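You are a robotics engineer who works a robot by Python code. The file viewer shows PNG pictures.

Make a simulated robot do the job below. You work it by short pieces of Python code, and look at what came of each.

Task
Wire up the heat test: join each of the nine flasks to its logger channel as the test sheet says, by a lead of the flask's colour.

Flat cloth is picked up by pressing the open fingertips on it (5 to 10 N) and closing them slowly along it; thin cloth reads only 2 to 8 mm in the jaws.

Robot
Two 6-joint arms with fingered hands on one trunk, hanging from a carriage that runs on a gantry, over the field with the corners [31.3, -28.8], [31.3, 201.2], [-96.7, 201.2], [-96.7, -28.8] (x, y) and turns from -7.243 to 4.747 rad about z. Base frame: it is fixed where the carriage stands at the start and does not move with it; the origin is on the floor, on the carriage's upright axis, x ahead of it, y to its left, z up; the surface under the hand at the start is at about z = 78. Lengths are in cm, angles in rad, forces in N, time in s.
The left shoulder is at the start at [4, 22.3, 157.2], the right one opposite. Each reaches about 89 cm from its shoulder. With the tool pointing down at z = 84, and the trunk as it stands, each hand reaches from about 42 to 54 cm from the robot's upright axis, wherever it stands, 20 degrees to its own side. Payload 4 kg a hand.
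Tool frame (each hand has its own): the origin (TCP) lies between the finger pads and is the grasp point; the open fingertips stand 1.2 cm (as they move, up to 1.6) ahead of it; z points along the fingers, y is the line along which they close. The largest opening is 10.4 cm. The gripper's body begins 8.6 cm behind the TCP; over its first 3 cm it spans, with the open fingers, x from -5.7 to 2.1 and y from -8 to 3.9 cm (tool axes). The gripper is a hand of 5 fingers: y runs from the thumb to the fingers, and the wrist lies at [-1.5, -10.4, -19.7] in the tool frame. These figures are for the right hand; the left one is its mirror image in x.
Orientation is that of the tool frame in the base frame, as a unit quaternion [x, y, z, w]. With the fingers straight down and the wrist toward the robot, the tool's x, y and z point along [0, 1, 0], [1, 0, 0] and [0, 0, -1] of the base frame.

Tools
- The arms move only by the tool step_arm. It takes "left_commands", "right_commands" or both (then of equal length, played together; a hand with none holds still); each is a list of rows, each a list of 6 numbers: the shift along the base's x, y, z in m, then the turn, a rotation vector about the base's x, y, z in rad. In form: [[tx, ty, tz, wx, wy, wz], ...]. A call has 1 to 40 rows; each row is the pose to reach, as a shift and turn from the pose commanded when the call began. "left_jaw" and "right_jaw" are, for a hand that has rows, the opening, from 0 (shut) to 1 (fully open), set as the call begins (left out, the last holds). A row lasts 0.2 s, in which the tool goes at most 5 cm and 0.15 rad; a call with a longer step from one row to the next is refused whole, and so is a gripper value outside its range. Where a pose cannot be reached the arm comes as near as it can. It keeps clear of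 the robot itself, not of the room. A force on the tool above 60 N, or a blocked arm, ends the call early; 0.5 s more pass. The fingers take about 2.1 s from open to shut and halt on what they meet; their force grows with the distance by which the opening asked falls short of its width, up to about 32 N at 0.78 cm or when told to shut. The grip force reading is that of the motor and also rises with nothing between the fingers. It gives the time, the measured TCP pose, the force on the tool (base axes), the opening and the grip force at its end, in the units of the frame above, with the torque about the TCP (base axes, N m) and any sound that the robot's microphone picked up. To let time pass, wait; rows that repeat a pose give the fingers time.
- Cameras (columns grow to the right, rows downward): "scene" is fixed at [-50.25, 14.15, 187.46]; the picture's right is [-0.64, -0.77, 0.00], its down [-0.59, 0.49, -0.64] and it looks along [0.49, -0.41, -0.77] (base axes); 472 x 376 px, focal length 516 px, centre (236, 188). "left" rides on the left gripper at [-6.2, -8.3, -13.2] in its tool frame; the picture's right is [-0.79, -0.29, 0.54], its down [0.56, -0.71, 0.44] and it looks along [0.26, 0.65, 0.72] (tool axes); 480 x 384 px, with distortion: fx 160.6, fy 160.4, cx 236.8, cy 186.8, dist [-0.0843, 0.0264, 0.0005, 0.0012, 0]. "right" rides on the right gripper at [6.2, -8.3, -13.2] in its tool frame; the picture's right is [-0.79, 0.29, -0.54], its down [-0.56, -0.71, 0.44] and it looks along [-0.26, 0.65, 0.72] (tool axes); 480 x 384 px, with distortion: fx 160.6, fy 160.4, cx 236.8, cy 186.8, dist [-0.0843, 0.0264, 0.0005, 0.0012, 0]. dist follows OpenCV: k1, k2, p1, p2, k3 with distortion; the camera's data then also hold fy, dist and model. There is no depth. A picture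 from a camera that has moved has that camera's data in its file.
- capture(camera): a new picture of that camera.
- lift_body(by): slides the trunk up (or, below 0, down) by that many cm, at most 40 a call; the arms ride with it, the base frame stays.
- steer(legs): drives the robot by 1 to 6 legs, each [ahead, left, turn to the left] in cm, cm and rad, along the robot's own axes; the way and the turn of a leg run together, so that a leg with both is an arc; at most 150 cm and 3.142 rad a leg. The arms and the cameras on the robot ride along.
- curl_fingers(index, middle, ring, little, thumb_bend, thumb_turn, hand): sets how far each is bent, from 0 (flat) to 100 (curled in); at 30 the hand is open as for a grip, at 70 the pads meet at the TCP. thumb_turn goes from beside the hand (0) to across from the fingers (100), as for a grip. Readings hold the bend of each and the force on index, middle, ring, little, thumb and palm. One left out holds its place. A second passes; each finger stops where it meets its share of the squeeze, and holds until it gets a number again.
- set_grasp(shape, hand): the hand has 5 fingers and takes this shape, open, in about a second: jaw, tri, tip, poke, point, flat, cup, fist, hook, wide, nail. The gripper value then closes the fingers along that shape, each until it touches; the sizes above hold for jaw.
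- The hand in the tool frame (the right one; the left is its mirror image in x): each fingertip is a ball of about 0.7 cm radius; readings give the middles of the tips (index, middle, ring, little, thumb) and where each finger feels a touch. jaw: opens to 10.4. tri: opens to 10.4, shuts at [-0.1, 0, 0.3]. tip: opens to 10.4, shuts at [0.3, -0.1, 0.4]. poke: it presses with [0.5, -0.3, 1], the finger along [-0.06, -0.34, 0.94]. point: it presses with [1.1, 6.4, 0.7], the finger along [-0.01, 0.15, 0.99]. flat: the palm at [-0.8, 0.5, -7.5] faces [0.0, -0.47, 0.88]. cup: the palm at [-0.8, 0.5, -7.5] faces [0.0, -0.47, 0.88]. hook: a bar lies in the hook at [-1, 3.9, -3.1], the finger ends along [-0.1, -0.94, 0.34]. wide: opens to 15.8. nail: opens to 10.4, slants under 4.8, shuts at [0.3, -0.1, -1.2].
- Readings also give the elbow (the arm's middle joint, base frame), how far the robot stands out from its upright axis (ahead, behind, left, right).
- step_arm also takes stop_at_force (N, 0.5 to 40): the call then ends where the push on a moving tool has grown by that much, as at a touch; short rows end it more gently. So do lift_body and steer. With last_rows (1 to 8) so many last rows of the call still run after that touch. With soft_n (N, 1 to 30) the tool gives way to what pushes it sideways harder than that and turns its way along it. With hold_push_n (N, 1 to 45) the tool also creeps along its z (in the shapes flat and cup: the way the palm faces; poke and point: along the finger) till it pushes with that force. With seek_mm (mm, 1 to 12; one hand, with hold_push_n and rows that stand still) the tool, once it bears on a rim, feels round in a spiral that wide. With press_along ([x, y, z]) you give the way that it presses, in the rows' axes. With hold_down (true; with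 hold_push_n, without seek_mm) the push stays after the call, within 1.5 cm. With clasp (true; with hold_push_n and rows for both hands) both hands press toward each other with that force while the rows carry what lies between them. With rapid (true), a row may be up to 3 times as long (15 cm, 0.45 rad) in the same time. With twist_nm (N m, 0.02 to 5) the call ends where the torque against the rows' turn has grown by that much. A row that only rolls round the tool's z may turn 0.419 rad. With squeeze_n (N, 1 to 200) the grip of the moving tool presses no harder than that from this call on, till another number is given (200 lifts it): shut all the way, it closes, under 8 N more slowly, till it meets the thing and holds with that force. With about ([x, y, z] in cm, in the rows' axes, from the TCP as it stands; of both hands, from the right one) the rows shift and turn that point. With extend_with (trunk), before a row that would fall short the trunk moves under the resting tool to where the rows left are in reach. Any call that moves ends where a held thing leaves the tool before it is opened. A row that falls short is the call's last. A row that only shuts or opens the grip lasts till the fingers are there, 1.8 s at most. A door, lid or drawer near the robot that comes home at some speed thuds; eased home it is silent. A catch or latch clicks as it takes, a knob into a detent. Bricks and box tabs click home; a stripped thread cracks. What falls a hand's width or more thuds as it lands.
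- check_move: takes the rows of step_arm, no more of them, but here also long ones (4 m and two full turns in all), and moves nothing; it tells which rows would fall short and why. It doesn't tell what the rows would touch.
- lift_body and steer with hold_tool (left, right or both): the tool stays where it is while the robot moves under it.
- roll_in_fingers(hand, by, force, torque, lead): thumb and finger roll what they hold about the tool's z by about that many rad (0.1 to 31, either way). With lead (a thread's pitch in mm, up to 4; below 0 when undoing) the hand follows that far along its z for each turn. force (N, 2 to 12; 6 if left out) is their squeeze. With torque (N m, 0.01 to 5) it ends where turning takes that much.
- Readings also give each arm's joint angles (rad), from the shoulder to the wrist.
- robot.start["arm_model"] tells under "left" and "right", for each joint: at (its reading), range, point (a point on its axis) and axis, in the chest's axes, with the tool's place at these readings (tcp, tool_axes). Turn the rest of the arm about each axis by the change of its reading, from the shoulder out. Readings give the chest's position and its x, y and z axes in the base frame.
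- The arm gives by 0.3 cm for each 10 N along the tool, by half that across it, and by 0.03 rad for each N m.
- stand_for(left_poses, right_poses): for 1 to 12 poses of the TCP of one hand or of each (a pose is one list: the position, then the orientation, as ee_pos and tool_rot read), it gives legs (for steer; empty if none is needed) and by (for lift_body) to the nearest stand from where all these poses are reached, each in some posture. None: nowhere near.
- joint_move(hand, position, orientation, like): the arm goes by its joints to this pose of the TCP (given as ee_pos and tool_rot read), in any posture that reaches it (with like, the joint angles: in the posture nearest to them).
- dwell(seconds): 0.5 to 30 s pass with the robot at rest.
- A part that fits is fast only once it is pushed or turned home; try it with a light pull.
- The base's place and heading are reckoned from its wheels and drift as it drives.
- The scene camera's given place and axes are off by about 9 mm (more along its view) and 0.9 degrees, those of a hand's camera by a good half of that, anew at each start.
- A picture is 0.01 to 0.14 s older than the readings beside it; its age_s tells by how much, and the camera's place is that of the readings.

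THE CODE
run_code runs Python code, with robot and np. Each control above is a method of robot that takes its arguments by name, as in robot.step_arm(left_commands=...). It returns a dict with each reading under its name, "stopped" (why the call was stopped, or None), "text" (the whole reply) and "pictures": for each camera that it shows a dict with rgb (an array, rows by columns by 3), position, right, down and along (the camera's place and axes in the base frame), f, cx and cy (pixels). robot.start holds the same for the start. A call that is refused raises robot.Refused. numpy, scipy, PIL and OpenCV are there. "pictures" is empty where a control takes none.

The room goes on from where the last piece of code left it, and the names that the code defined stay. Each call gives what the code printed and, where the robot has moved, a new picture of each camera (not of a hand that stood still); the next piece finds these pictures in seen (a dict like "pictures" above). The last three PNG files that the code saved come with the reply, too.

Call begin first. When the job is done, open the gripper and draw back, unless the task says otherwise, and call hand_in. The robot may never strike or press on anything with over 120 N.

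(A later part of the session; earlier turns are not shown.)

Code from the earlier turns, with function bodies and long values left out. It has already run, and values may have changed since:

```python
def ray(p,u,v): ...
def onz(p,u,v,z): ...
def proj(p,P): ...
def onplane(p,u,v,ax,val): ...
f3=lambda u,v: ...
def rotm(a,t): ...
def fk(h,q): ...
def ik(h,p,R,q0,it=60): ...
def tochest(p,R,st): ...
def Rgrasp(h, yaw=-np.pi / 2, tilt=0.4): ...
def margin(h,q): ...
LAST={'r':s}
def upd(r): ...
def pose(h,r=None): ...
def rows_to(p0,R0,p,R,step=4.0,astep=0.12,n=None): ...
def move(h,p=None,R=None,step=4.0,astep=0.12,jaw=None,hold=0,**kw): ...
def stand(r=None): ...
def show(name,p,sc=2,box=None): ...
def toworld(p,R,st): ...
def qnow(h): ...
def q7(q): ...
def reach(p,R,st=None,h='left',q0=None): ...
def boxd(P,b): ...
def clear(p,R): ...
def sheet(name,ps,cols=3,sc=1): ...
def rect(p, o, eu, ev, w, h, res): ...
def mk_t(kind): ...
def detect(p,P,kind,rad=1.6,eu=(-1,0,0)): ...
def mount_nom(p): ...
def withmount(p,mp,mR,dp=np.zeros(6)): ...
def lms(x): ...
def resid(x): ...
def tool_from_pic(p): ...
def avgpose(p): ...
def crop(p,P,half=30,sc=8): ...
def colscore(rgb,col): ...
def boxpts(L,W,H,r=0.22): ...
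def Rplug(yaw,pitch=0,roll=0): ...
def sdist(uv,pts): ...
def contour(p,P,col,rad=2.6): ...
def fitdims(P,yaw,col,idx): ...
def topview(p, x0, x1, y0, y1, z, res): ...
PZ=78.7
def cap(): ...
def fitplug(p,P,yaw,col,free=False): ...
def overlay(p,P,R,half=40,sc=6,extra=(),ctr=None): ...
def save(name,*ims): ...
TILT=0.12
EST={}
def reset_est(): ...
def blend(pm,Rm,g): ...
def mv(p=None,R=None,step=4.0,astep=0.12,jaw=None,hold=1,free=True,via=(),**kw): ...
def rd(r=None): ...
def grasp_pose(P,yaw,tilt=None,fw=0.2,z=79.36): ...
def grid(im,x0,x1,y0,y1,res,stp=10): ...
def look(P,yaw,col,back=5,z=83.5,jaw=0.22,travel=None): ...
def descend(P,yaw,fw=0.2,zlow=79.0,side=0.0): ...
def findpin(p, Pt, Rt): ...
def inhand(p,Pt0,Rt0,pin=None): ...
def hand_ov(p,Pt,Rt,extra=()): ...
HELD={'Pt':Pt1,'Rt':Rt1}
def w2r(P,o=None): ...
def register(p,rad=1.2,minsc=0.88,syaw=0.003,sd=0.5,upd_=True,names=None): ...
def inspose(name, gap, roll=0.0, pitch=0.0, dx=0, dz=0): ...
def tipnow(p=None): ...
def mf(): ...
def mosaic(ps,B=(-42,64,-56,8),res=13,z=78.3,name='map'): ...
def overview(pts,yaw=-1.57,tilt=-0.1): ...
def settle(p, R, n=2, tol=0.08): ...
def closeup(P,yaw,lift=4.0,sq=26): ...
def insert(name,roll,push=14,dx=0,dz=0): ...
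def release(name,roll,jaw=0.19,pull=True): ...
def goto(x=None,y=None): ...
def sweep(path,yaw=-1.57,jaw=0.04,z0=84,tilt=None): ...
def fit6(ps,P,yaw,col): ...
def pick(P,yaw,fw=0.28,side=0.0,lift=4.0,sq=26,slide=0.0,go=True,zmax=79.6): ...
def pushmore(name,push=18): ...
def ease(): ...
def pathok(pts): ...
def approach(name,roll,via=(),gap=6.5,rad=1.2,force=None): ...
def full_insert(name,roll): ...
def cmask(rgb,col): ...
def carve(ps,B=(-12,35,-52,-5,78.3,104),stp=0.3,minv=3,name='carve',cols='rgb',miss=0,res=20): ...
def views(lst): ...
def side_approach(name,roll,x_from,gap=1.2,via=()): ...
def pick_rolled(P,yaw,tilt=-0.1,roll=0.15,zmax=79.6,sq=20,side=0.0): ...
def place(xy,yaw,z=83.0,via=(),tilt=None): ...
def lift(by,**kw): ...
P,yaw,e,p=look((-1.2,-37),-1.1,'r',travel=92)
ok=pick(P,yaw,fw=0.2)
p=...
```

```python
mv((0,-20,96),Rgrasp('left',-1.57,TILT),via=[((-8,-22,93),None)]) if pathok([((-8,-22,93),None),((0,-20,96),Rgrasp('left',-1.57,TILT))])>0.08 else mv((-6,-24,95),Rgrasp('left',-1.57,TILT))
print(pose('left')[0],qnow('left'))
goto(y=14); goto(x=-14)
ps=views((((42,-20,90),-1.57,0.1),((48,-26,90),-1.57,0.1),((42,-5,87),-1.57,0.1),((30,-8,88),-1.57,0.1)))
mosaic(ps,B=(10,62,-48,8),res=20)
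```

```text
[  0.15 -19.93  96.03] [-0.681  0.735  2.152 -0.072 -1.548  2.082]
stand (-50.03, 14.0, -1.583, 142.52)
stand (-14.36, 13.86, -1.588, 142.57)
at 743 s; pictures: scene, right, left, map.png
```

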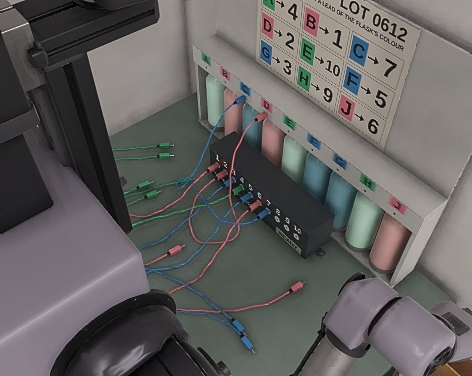

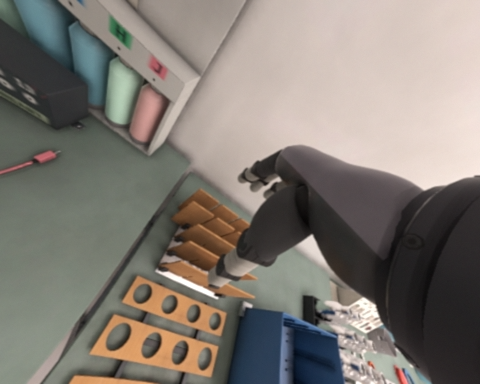

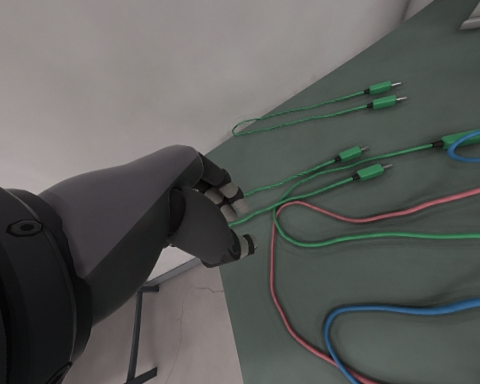

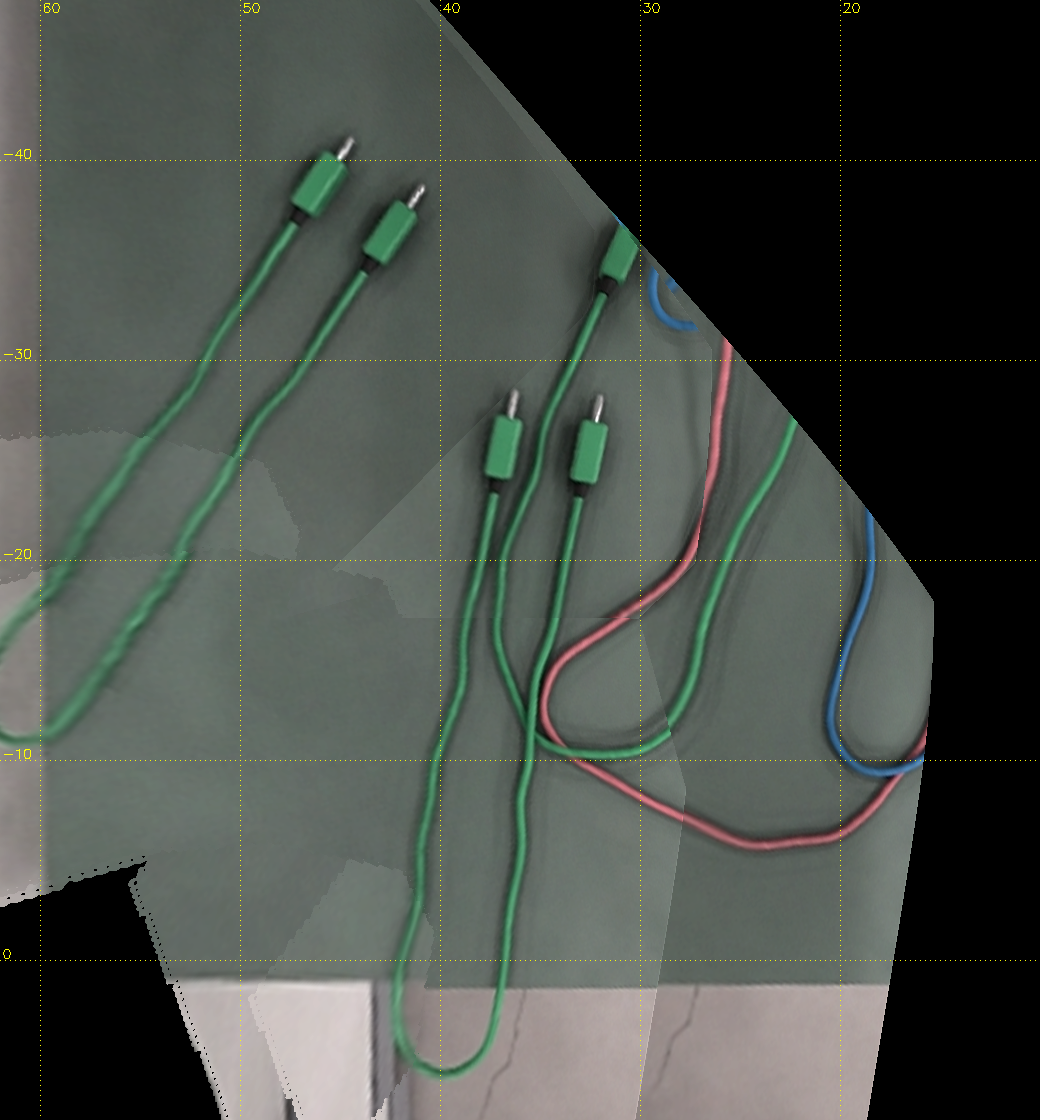

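```python
def pick(P,yaw,fw=0.22,side=0.0,lift=4.0,sq=26,slide=0.0,go=True,zmax=79.6,roll=0.05):
    g,R=grasp_pose(P,yaw,fw=fw); g=g+R[:,1]*side
    f=np.array([np.cos(yaw),np.sin(yaw),0]); R=rotm(f,roll)@R; g[2]-=1.7*roll
    assert clear(g,R)>1.0
    if slide:
        mv(g+[0,0,3.0]+R[:,1]*slide,R,hold=0); mv(g+[0,0,1.45]+R[:,1]*slide,R,step=0.6,hold=0,stop_at_force=3)
        mv(g+[0,0,1.45],R,step=0.5,hold=2,stop_at_force=3)
    else:
        mv(g+[0,0,1.45],R,hold=3,via=[(g+[0,0,3.5],R)])
    q=cap(); EST['p']=q['tp']*0.7+EST['p']*0.3
    g2=g.copy(); g2[2]=78.85
    r=mv(g2,R,step=0.2,stop_at_force=3.0,hold=0,via=[(g+[0,0,1.2],R)])
    q=cap(); print('down at',q['tp'],'err',R.T@(q['tp']-g),r.get('left_touch'))
    if not go or q['tp'][2]>zmax:
        print('NOT CLOSED'); save('ov2',overlay(q,P,Rplug(yaw),40,10)); return False
    ea=(g-q['tp'])@f; dz=min(0,g[2]-0.08-q['tp'][2])
    if abs(ea)>0.08 or dz<-0.05:
        r=mv(EST['p']+f*ea*0.7+[0,0,dz],hold=2,free=False); print('  adj',r['left_ee_pos'],mf(),r.get('left_touch'))
    closeup(P,yaw,lift,sq)
    return min(np.array(LAST['r']['left_finger forces'])[[0,1,4]])>6 and LAST['r']['left_width']>0.45
mv((33,-12,90),Rgrasp('left',-1.7,TILT)); goto(x=-20,y=8)
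P,yaw,e,p=look((32.5,-25.4),-1.72,'g',jaw=0.2,z=84)
ok=pick(P,yaw,side=-0.15); print(ok)
```

```text
stand (-19.98, 8.05, -1.584, 142.59)
plug [ 32.683 -25.286  78.7  ] -1.787 (0.15, 0.9)
STOPPED: stopped in row 10 (left hand): the force on the tool changed by as much as was asked; the commanded pose now lies on the row's line, as far along as the tool got
down at [ 32.771 -25.486  79.492] err [-0.418  0.23  -0.156] [None, [1.11, 3.28, 0.18], None, None, None]
  adj [32.93, -25.14, 79.44] [-1.75 -1.43  5.76] [None, [1.15, 3.24, 0.08], None, None, None]
t 754.9 pos [32.87, -24.93, 83.22] F [0.1, -0.1, 0.0] T [-0.02, 0.0, 0.04] w 0.76 ff [12.9, 11.3, 0.0, 0.0, 24.3, 0.1] []
[[-0.65, 1.18, 0.39], [1.0, 1.07, 0.29], [2.74, -0.46, -6.64], [4.3, -0.71, -7.01], [0.02, -0.99, 0.36]] [[-0.7, 0.83, 0.38], [0.96, 0.71, 0.29], None, None, [0.07, -0.56, 0.3]]
inhand d [-0.102  0.314  0.007  0.049  0.005] res [ 0.4  0.3 -0.2  0.  -0.5  0.9 -0.7  0.1  0.1] pin ref 35 tip [-3.036  0.206  0.888]
True
at 755 s; pictures: scene, right, left, ov.png, held.png
```

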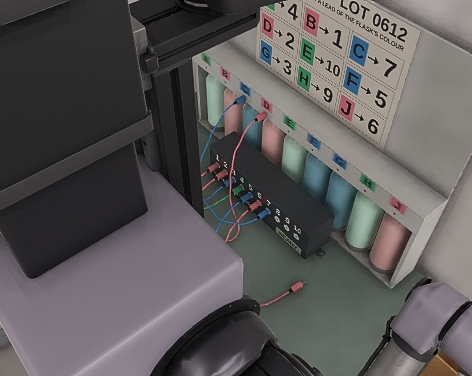

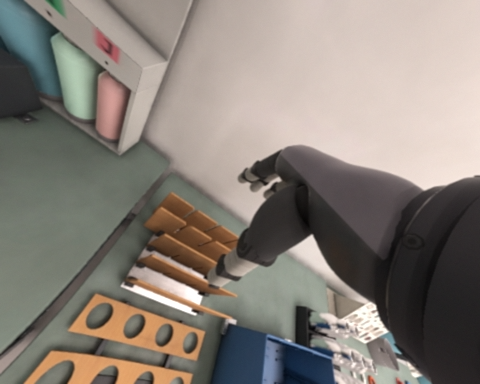

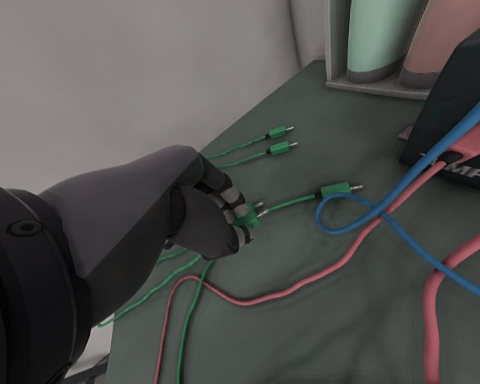

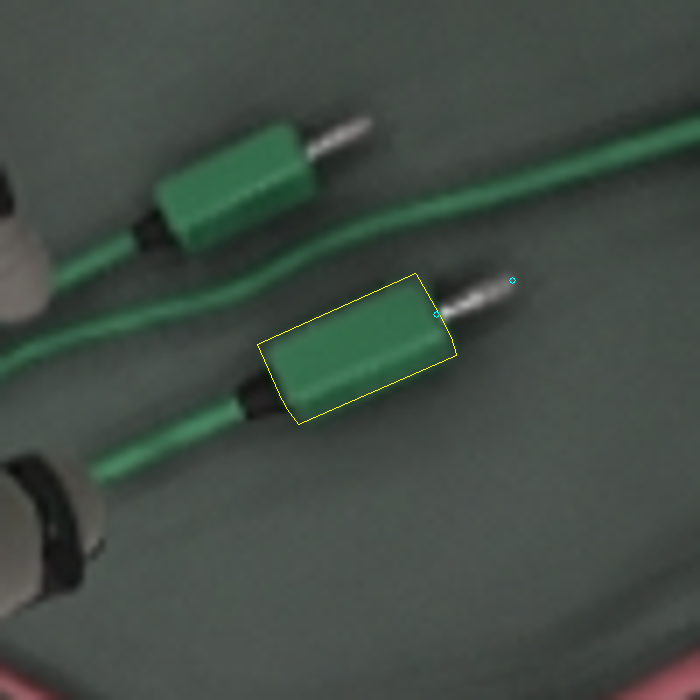

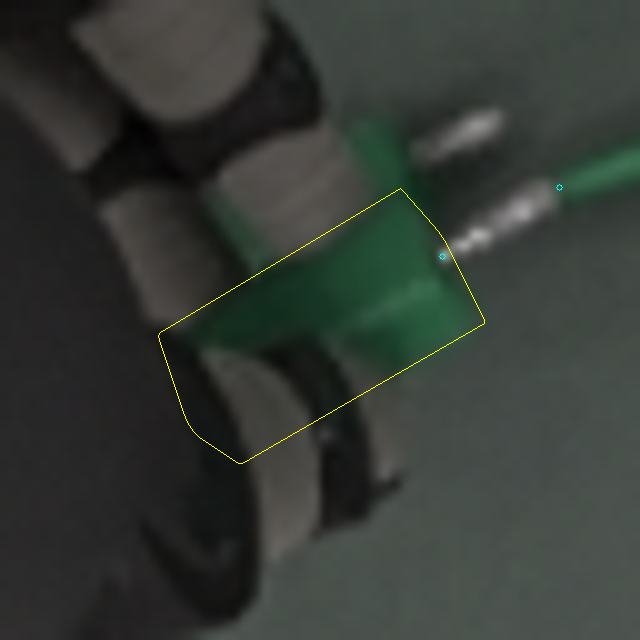

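```python
print(pathok([((30,-24,92),Rgrasp('left',-1.57,TILT)),((26,-26,98),None)]))
mv((26,-26,98),Rgrasp('left',-1.57,TILT),via=[((30,-24,92),Rgrasp('left',-1.57,TILT))],step=2)
goto(y=12); goto(x=-50); rd(); goto(y=4); rd()
p=approach('10',0.1,rad=1.4)
```

```text
0.28
stand (-19.94, 11.99, -1.581, 142.67)
stand (-49.29, 12.1, -1.583, 142.59)
t 760.6 pos [-3.3, -21.74, 97.89] F [0.2, -0.1, -0.8] T [0.01, 0.0, 0.02] w 0.71 ff [13.3, 10.6, 0.1, 0.0, 23.8, 0.0] []
stand (-49.18, 4.27, -1.583, 142.45)
t 762.1 pos [-3.31, -29.78, 97.84] F [0.0, -0.3, -0.9] T [-0.03, 0.02, 0.0] w 0.71 ff [13.3, 10.5, 0.1, 0.0, 23.8, 0.1] []
path margin 0.38
reg ['8', '9', '10'] d [ 0.056 -0.008 -0.027] yaw 0.0002 rms 0.06
t 763.9 pos [-5.05, -33.08, 84.81] F [0.0, 0.9, 0.1] T [0.0, 0.01, -0.05] w 0.73 ff [12.9, 11.7, 0.0, 0.0, 24.6, 0.0] []
at 764 s; pictures: scene, right, left, app.png
```

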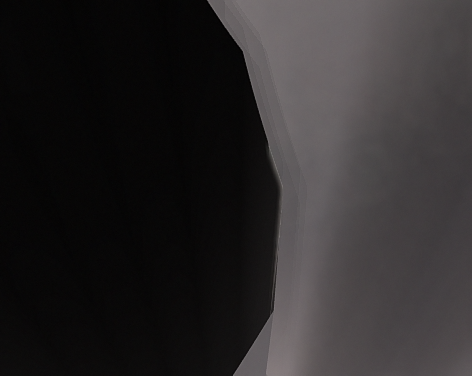

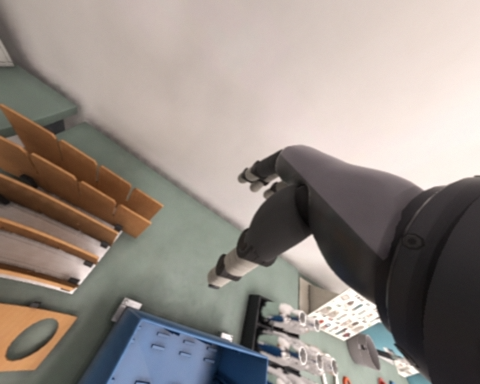

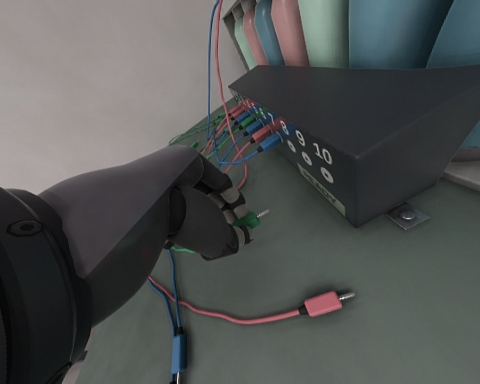

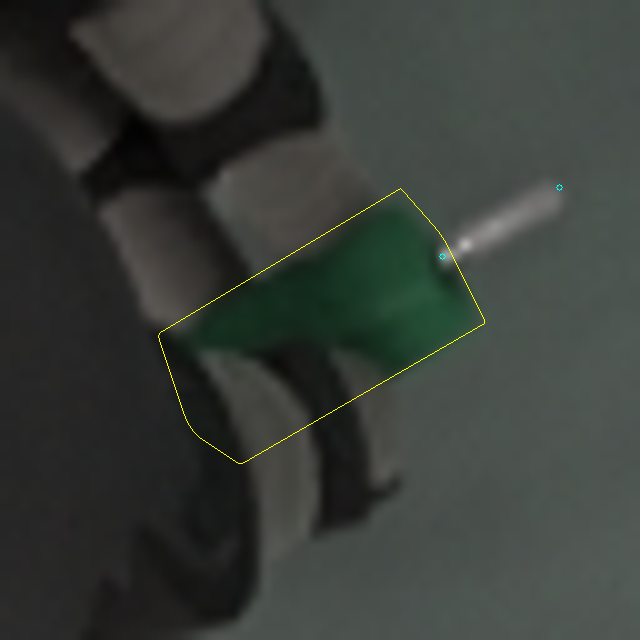

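```python
ok=full_insert('10',0.1)
if ok and release('10',0.1):
    mv((-3,-24,96),Rgrasp('left',-1.57,TILT),via=[((-5,-30,94),None)]); pa=cap()
    goto(y=12); goto(x=-30); pb=cap(); goto(x=-8)
    ps=views((((45,-20,90),-1.57,0.1),((50,-28,89),-1.8,0.1),((40,-10,88),-1.57,0.1)))
    mosaic(ps+[pb],B=(5,62,-48,5),res=20); sheet('ovw',[pa,pb],2,1.9)
```

```text
tip-socket [0.087 0.574 0.064]
STOPPED: stopped in row 11 (left hand): the force on the tool changed by as much as was asked; the commanded pose now lies on the row's line, as far along as the tool got
touch at [ 0.058 -0.529 -0.04 ] [[-0.75, 0.74, 0.32], [1.03, 0.57, 0.27], None, None, [0.1, -0.68, 0.31]]
STOPPED: stopped in row 4 (left hand): it sank and bears again, or is held from two sides; the commanded pose is now the measured one
end at [ 0.004 -1.477 -0.009] heard None snap ['heard: snap'] [0.66 6.15 1.18]
t 776.9 pos [-5.0, -41.2, 84.72] F [-1.1, 5.8, 1.1] T [0.01, -0.02, -0.03] w 0.73 ff [14.1, 10.3, 0.1, 0.0, 24.6, 0.0] [('heard', 'snap')]
seated True
pull -2.5 moved [-0.05  0.26  0.12] None
press 6.7 None
t 784.4 pos [-5.08, -41.15, 84.8] F [0.8, 0.8, 0.1] T [-0.01, -0.02, 0.05] w 2.09 ff [0.7, 0.0, 0.1, 0.0, 0.0, 0.0] []
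reg ['8', '9'] d [ 0.015 -0.006 -0.029] yaw -0.0001 rms 0.03
stand (-49.3, 12.07, -1.583, 142.54)
stand (-30.22, 11.96, -1.584, 142.65)
stand (-7.86, 11.9, -1.585, 142.55)
at 802 s; pictures: scene, right, left, seat.png, map.png, ovw.png
```

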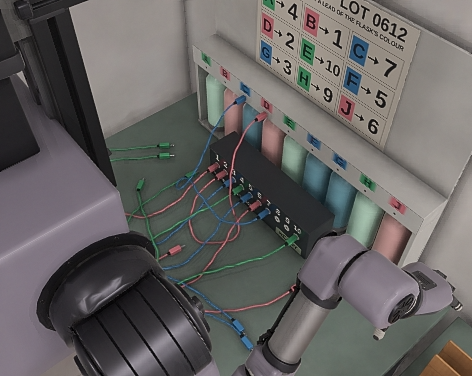

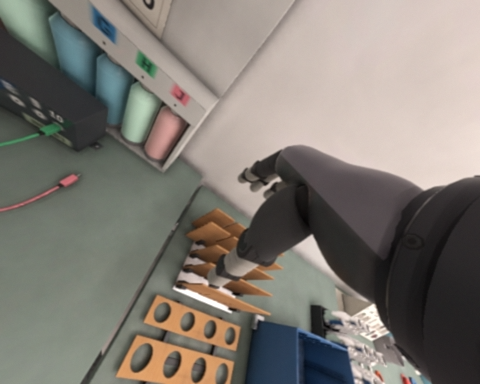

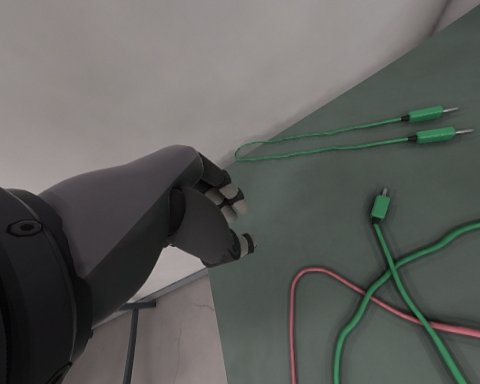

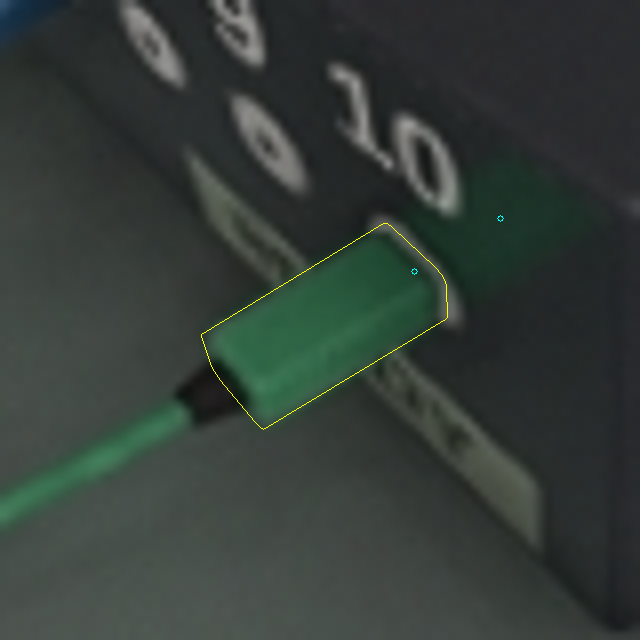

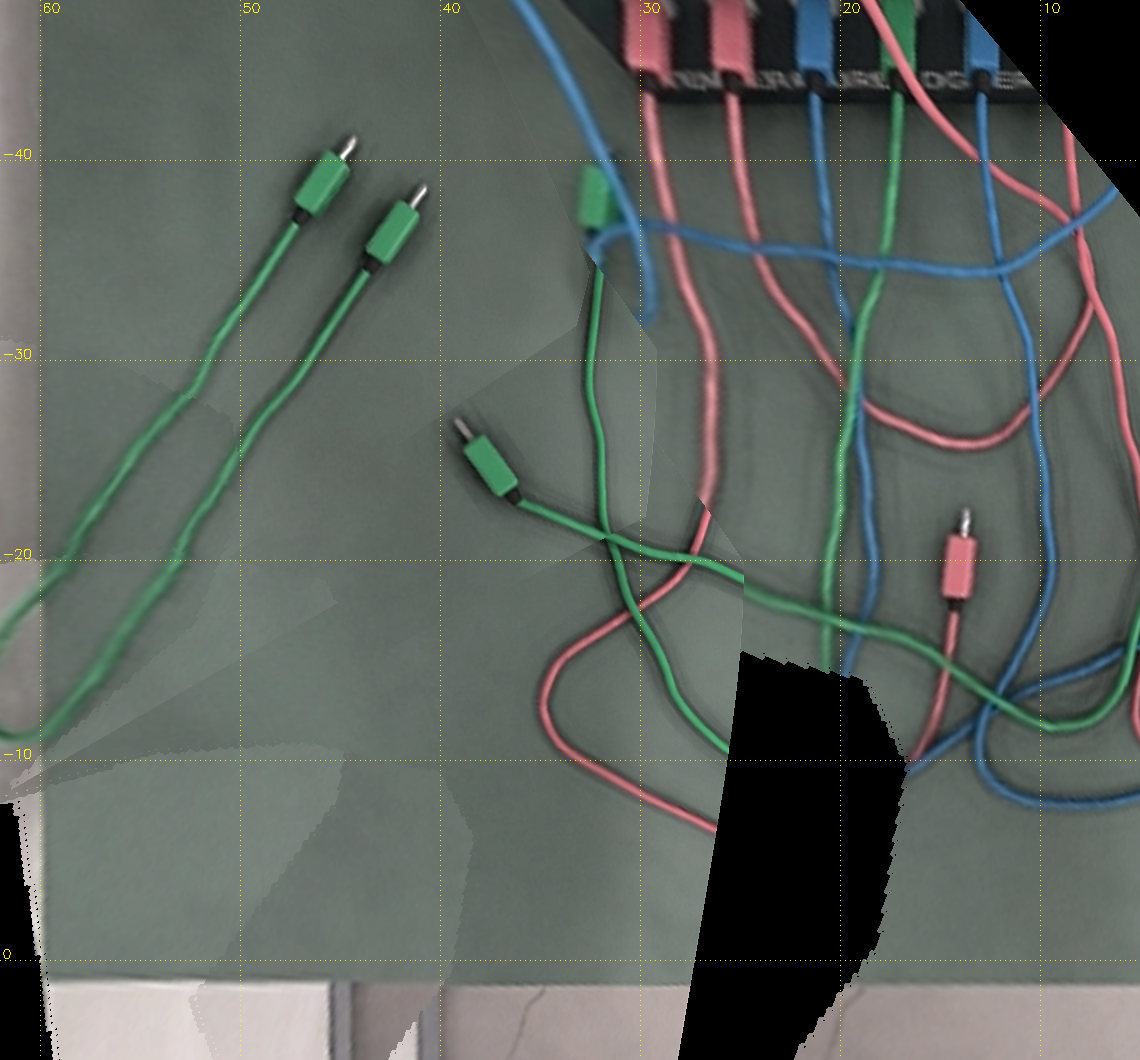

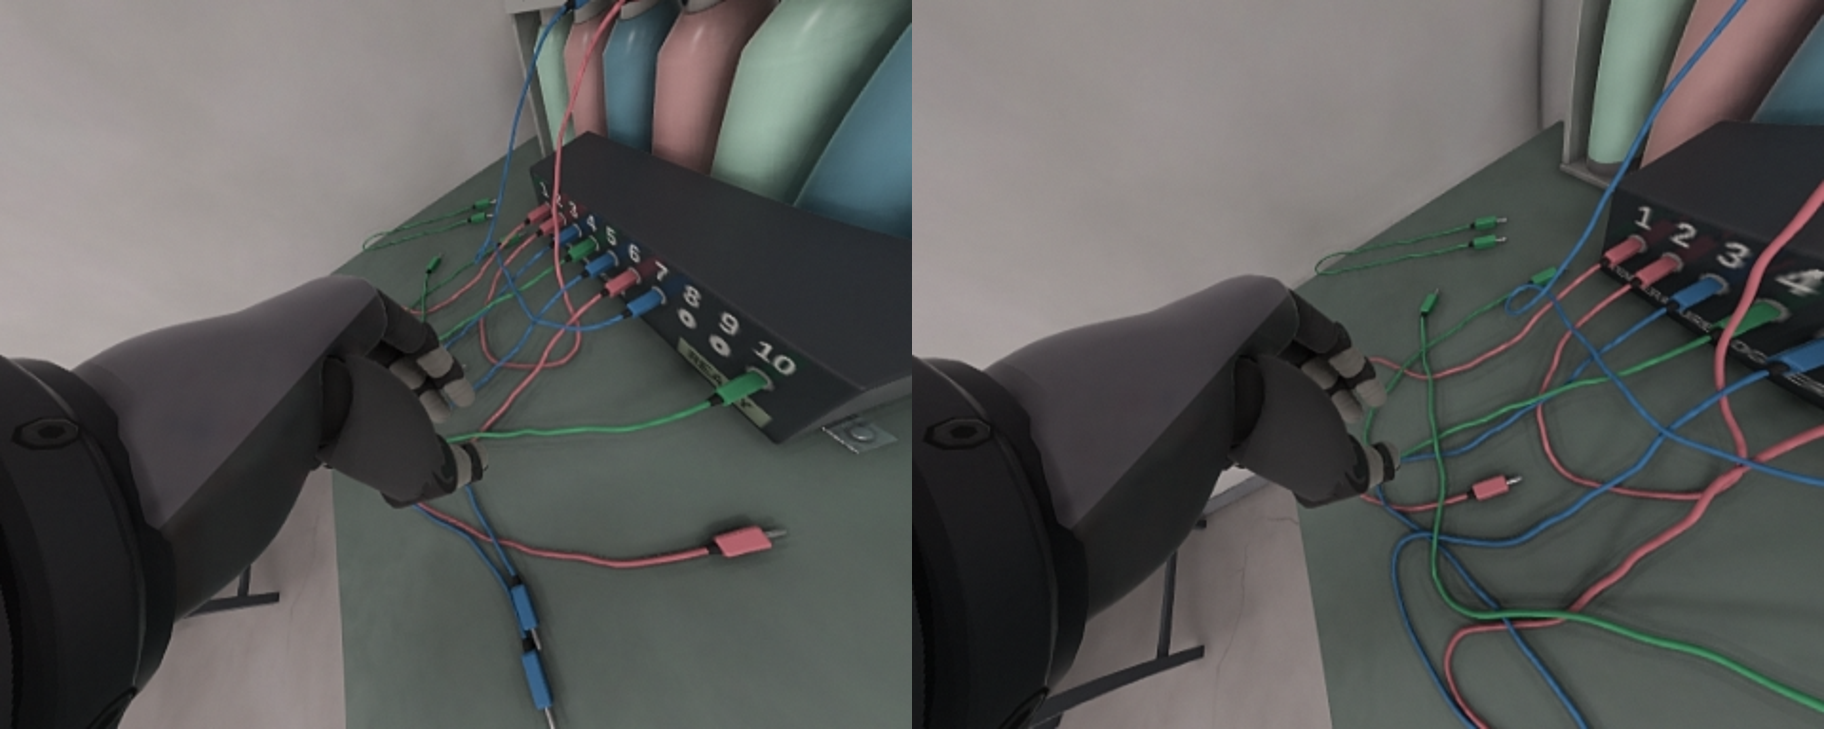

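```python
mv((45,-18,90),Rgrasp('left',-1.8,TILT)); goto(x=-3,y=3)
print(LAST['r']['stands out'],LAST['r']['left_elbow'],reach(*grasp_pose((42.4,-36.4,PZ),-2.2)))
P,yaw,e,p=look((42.4,-36.4),-2.2,'g',jaw=0.2,z=84)
ok=pick(P,yaw,side=-0.2,roll=0.08); print(ok,LAST['r']['left_elbow'])
```

```text
stand (-2.98, 3.16, -1.583, 142.45)
[50.1, 14.0, 59.2, 36.2] [39.72, 9.92, 116.83] (np.True_, np.float64(0.69), array([-0.179,  0.285,  1.365, -0.319, -0.779,  1.29 ]))
plug [ 42.466 -36.208  78.7  ] -2.171 (0.14, 0.89)
STOPPED: stopped in row 10 (left hand): the force on the tool changed by as much as was asked; the commanded pose now lies on the row's line, as far along as the tool got
down at [ 42.374 -35.975  79.34 ] err [-0.094 -0.058 -0.11 ] [None, None, None, None, [0.61, -2.02, 1.16]]
  adj [42.46, -35.88, 79.33] [-0.9   0.83  5.57] [None, None, None, None, [0.61, -2.02, 1.07]]
t 813.9 pos [42.24, -35.77, 83.21] F [-0.1, 0.6, 0.2] T [-0.01, 0.03, 0.05] w 0.76 ff [13.0, 11.4, 0.1, 0.0, 24.5, 0.0] []
[[-0.66, 0.96, 0.36], [0.99, 0.94, 0.4], [2.65, -0.53, -6.44], [4.27, -0.77, -7.04], [0.1, -1.14, 0.11]] [[-0.59, 0.66, 0.25], [1.02, 0.65, 0.31], None, None, [0.11, -0.72, 0.32]]
inhand d [ 0.002 -0.238 -0.024 -0.003 -0.009] res [-0.  -0.3  0.1 -0.2 -0.5 -0.1  0.  -0.2 -0.3] pin ref 35 tip [-2.885 -0.124  0.941]
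True [28.89, 3.85, 109.98]
at 814 s; pictures: scene, right, left, ov.png, held.png
```

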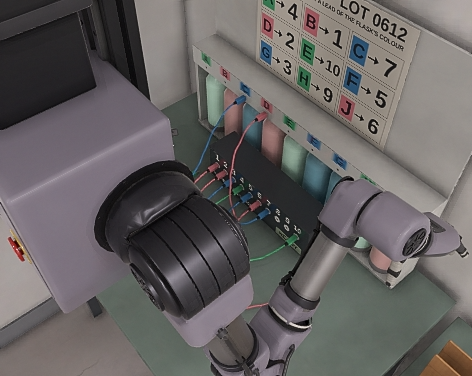

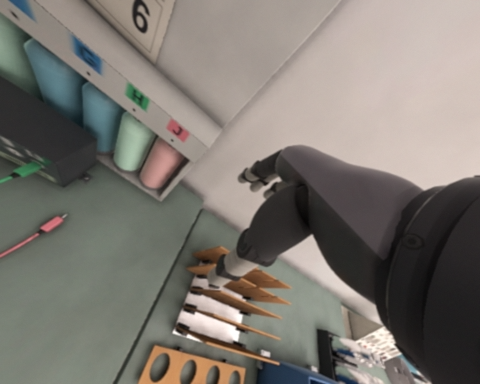

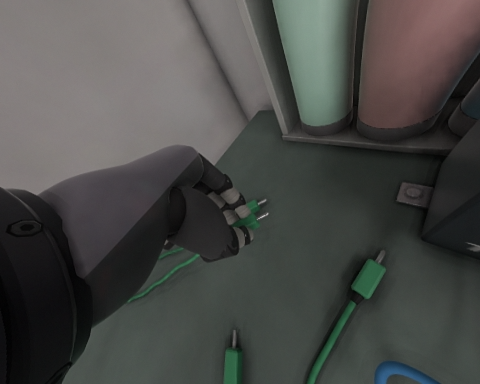

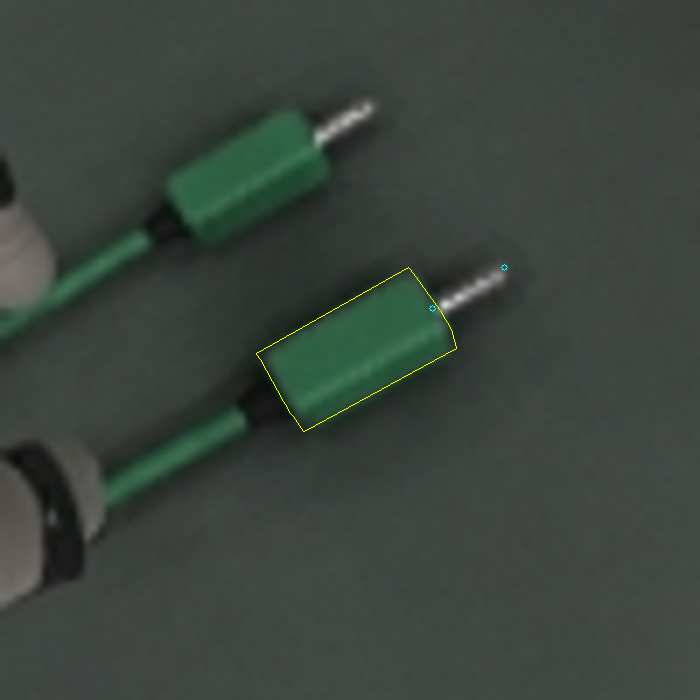

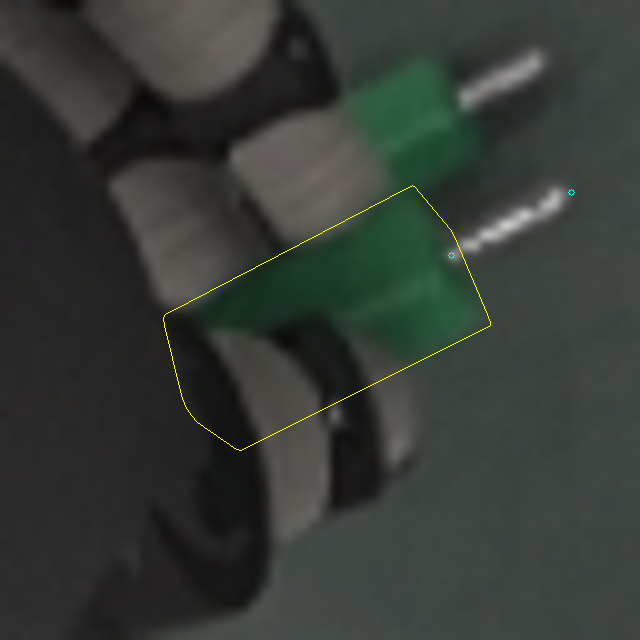

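```python
print(pathok([((43,-34,90),Rgrasp('left',-1.8,TILT)),((42,-27,93),Rgrasp('left',-1.57,TILT))]))
mv((42,-27,93),Rgrasp('left',-1.57,TILT),via=[((43,-34,90),Rgrasp('left',-1.8,TILT))],step=2)
goto(y=5); goto(x=-30); rd()
st=stand(); r=upd(robot.steer(legs=[[0,-16.5,0]],stop_at_force=3)); reset_est(); rd(); print(stand())
p=approach('9',-0.05,rad=1.4)
```

```text
0.43
stand (-2.88, 4.95, -1.58, 142.52)
stand (-29.89, 5.16, -1.586, 142.52)
t 819.5 pos [15.08, -25.2, 92.89] F [-0.2, -0.1, -0.2] T [0.01, -0.02, 0.03] w 0.7 ff [13.0, 11.2, 0.0, 0.0, 24.1, 0.0] []
t 823.4 pos [-1.43, -24.74, 92.94] F [0.1, -0.8, -0.7] T [-0.02, -0.04, 0.01] w 0.69 ff [13.1, 10.9, 0.0, 0.0, 24.0, 0.1] []
(-46.57, 5.37, -1.586, 142.58)
path margin 0.48
reg ['8', '9'] d [ 0.037 -0.029 -0.048] yaw -0.0003 rms 0.03
t 825.3 pos [-1.45, -33.42, 84.64] F [0.0, -0.8, -0.8] T [0.0, -0.03, 0.02] w 0.67 ff [13.2, 10.8, 0.1, 0.1, 23.9, 0.0] []
at 825 s; pictures: scene, right, left, app.png
```

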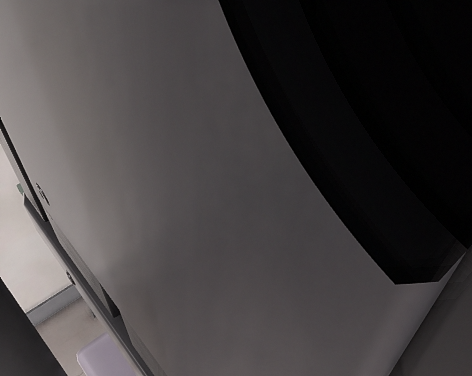

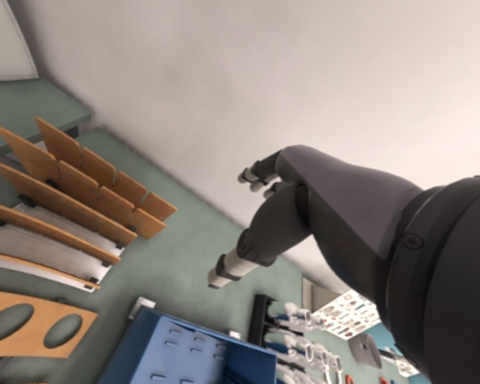

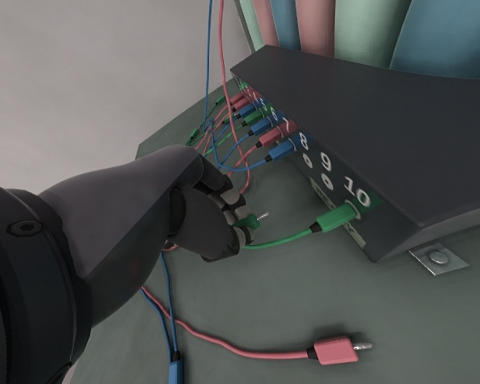

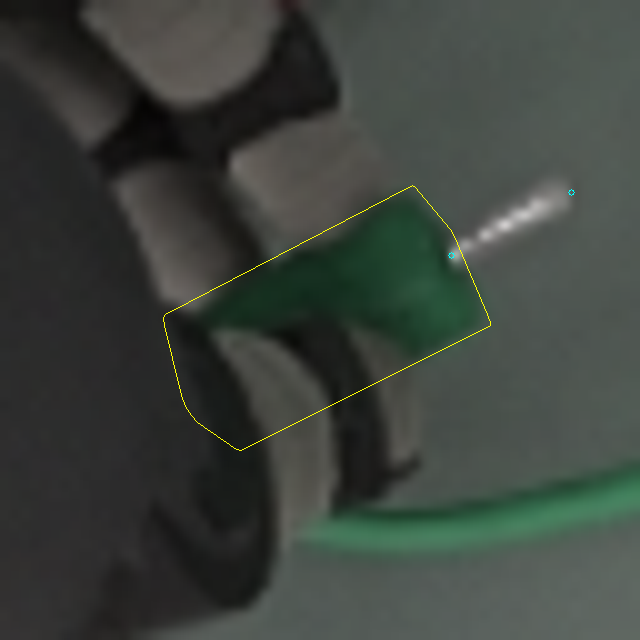

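```python
ok=full_insert('9',-0.05)
if ok and release('9',-0.05,jaw=0.175):
    pa=cap(); ps=views((((-10,-28,91),-1.57,0.1),((-8,-14,89),-1.57,0.1),((8,-12,89),-1.57,0.1),((16,-18,92),-1.57,0.1)))
    mosaic(ps,B=(-25,55,-48,3),res=16)
```

```text
tip-socket [ 0.012  0.603 -0.009]
STOPPED: stopped in row 9 (left hand): the force on the tool changed by as much as was asked; the commanded pose now lies on the row's line, as far along as the tool got
touch at [ 0.116 -0.387 -0.032] [[-0.63, 0.46, 0.29], [0.97, 0.65, 0.26], None, None, [0.07, -0.71, 0.35]]
STOPPED: stopped in row 4 (left hand): it sank and bears again, or is held from two sides; the commanded pose is now the measured one
end at [ 0.093 -1.377 -0.036] heard None snap ['heard: snap'] [0.   7.11 1.74]
t 835.3 pos [-1.37, -41.26, 84.81] F [-0.5, 4.7, 1.7] T [-0.01, -0.01, 0.0] w 0.7 ff [14.2, 9.9, 0.0, 0.0, 25.3, 0.0] [('heard', 'snap')]
seated True
  off by [-0.11 -0.44  0.01] 0.008
  off by [-0.12 -0.5   0.04] 0.009
pull -2.4 moved [-0.12  0.    0.04] None
press 4.6 None
t 842.4 pos [-1.29, -41.35, 84.96] F [0.6, 1.8, 0.4] T [-0.08, 0.04, 0.05] w 1.88 ff [2.2, 0.0, 0.0, 0.0, 0.0, 0.0] []
reg ['8'] d [ 0.074 -0.     0.001] yaw -0.0003 rms 0.0
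at 854 s; pictures: scene, left, seat.png, map.png
```

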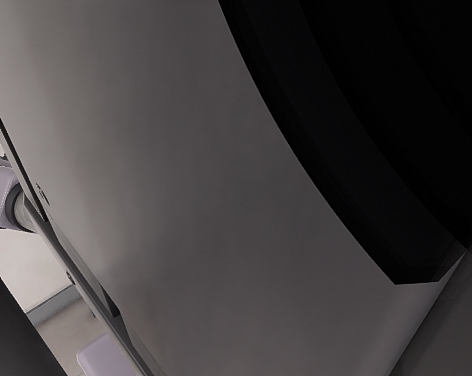

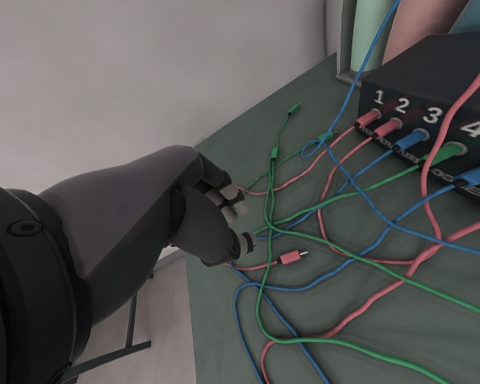

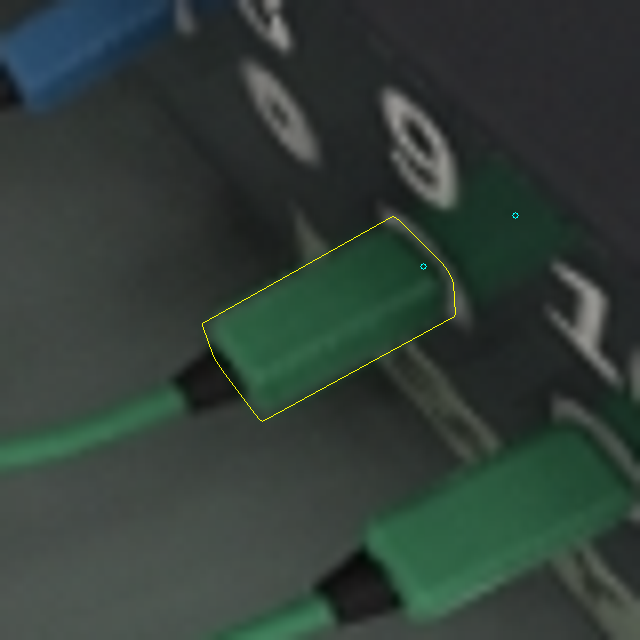

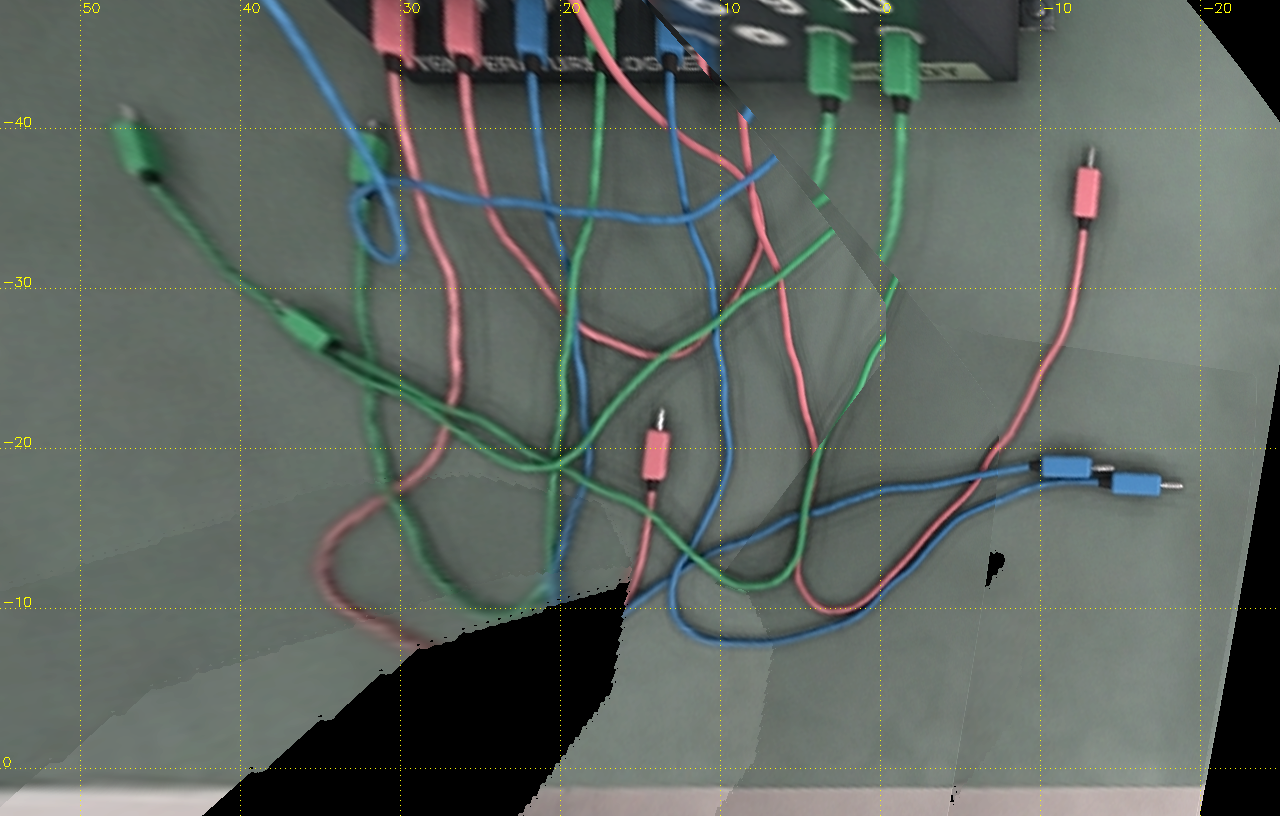

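```python
mv((4,-20,93),Rgrasp('left',-1.57,TILT))
goto(x=-64,y=4)
P,yaw,e,p=look((-13,-36),-1.65,'r',travel=90)
ok=pick(P,yaw); print(ok)
if ok: p=approach('J',0.0,via=[((-15,-35,92),None),((-19,-37,100),None)],force=4,rad=1.4)
```

```text
stand (-63.96, 3.91, -1.583, 142.45)
plug [-13.009 -35.773  78.7  ] -1.671 (0.11, 0.92)
STOPPED: stopped in row 10 (left hand): the force on the tool changed by as much as was asked; the commanded pose now lies on the row's line, as far along as the tool got
down at [-12.952 -35.565  79.265] err [-0.006 -0.024  0.009] [None, None, None, None, [0.65, -2.04, 1.1]]
  adj [-12.99, -35.61, 79.27] [-0.05  0.68  2.5 ] [None, None, None, None, [0.62, -2.04, 1.02]]
t 867.6 pos [-12.93, -35.48, 83.25] F [0.0, -0.1, 1.0] T [0.02, 0.03, 0.0] w 0.68 ff [12.9, 11.4, 0.0, 0.1, 24.4, 0.0] []
[[-0.68, 1.0, 0.39], [0.99, 0.95, 0.39], [2.74, -0.36, -6.6], [4.36, -0.68, -7.09], [-0.01, -1.18, 0.22]] [[-0.63, 0.53, 0.3], [0.96, 0.52, 0.27], None, None, [0.13, -0.81, 0.28]]
inhand d [-0.052 -0.086 -0.012  0.002 -0.007] res [ 0.2 -0.5  0.2 -0.1 -0.6  0.2 -0.3 -0.1 -0.2] pin ref 35 tip [-3.099 -0.087  0.936]
True
path margin 0.25
reg ['H', 'J'] d [ 0.015 -0.05  -0.013] yaw -0.0004 rms 0.0
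t 879.9 pos [-21.52, -43.33, 102.55] F [0.2, -0.1, 0.7] T [-0.02, -0.02, 0.03] w 0.69 ff [13.6, 11.4, 0.0, 0.0, 25.0, 0.0] []
at 880 s; pictures: scene, right, left, ov.png, held.png, app.png
```

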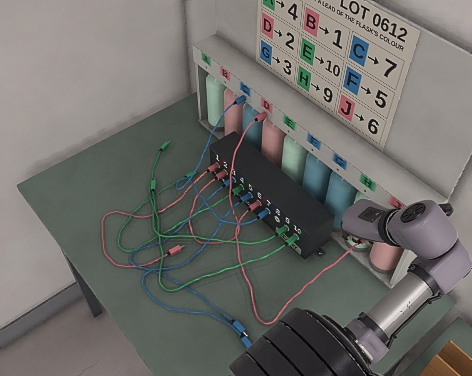

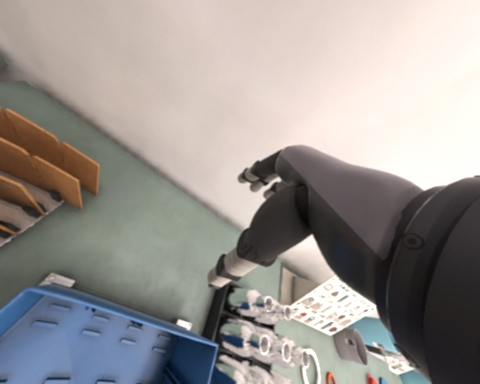

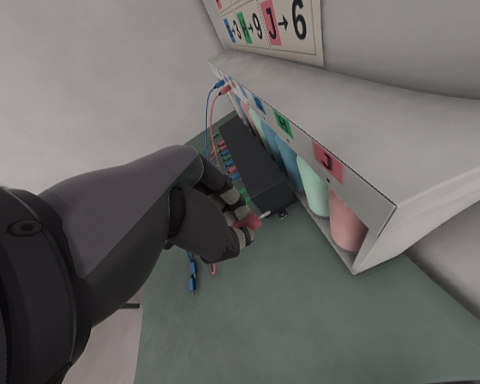

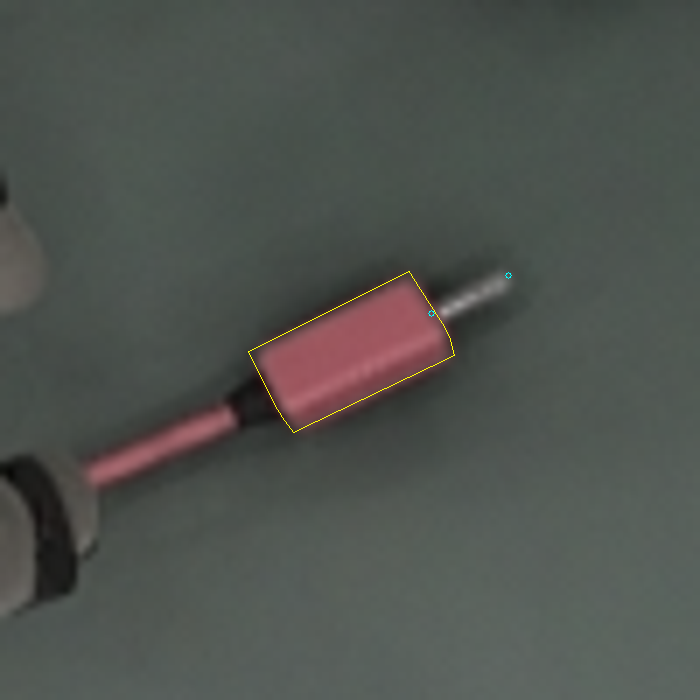

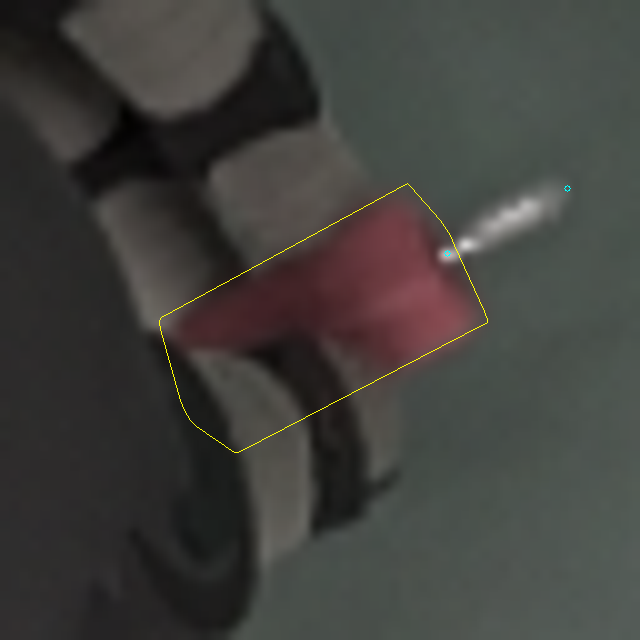

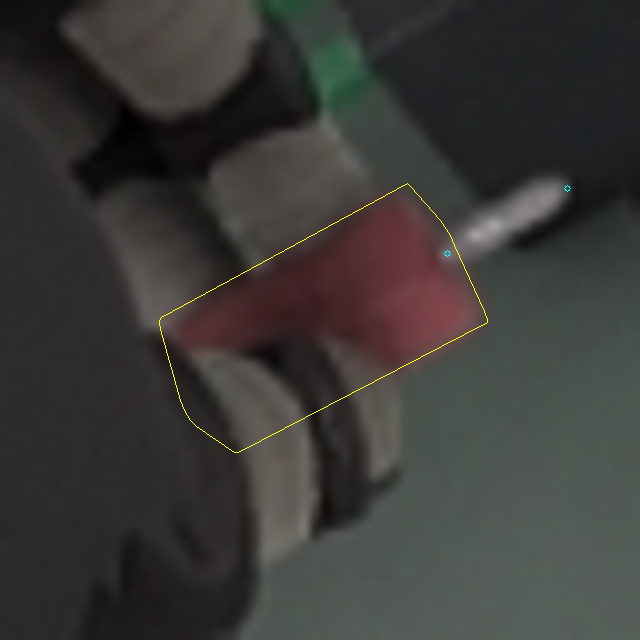

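```python
mv(*inspose('J',3,0.0),step=1.5,hold=0)
ok=full_insert('J',0.0)
if ok and release('J',0.0):
    mv((-20,-32,105),Rgrasp('left',-1.57,TILT)); pa=cap()
    goto(y=14); goto(x=-2)
    ps=views((((46,-24,90),-1.3,0.1),)); mosaic(ps,B=(20,62,-50,-10),res=22)
```

```text
tip-socket [-0.014  0.718  0.107]
STOPPED: stopped in row 11 (left hand): the force on the tool changed by as much as was asked; the commanded pose now lies on the row's line, as far along as the tool got
touch at [ 0.085 -0.419 -0.071] [[-0.64, 0.43, 0.3], [0.95, 0.51, 0.3], None, None, [0.07, -0.8, 0.36]]
STOPPED: stopped in row 4 (left hand): it sank and bears again, or is held from two sides; the commanded pose is now the measured one
end at [-0.023 -1.387 -0.071] heard None snap ['heard: snap'] [-0.1   6.69  1.06]
t 890.1 pos [-21.63, -51.14, 102.59] F [-1.2, 7.8, 0.2] T [0.02, 0.0, -0.01] w 0.55 ff [14.0, 10.0, 0.0, 0.1, 24.6, 0.0] [('heard', 'snap')]
seated True
pull -1.7 moved [0.04 0.1  0.08] None
press 6.2 None
t 895.8 pos [-21.57, -51.18, 102.52] F [0.4, 0.6, -0.1] T [0.0, -0.03, 0.01] w 2.05 ff [0.5, 0.0, 0.0, 0.0, 0.0, 0.0] []
no landmarks
stand (-63.97, 14.05, -1.585, 142.52)
stand (-3.29, 14.11, -1.583, 142.44)
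at 909 s; pictures: scene, right, left, seat.png, map.png
```

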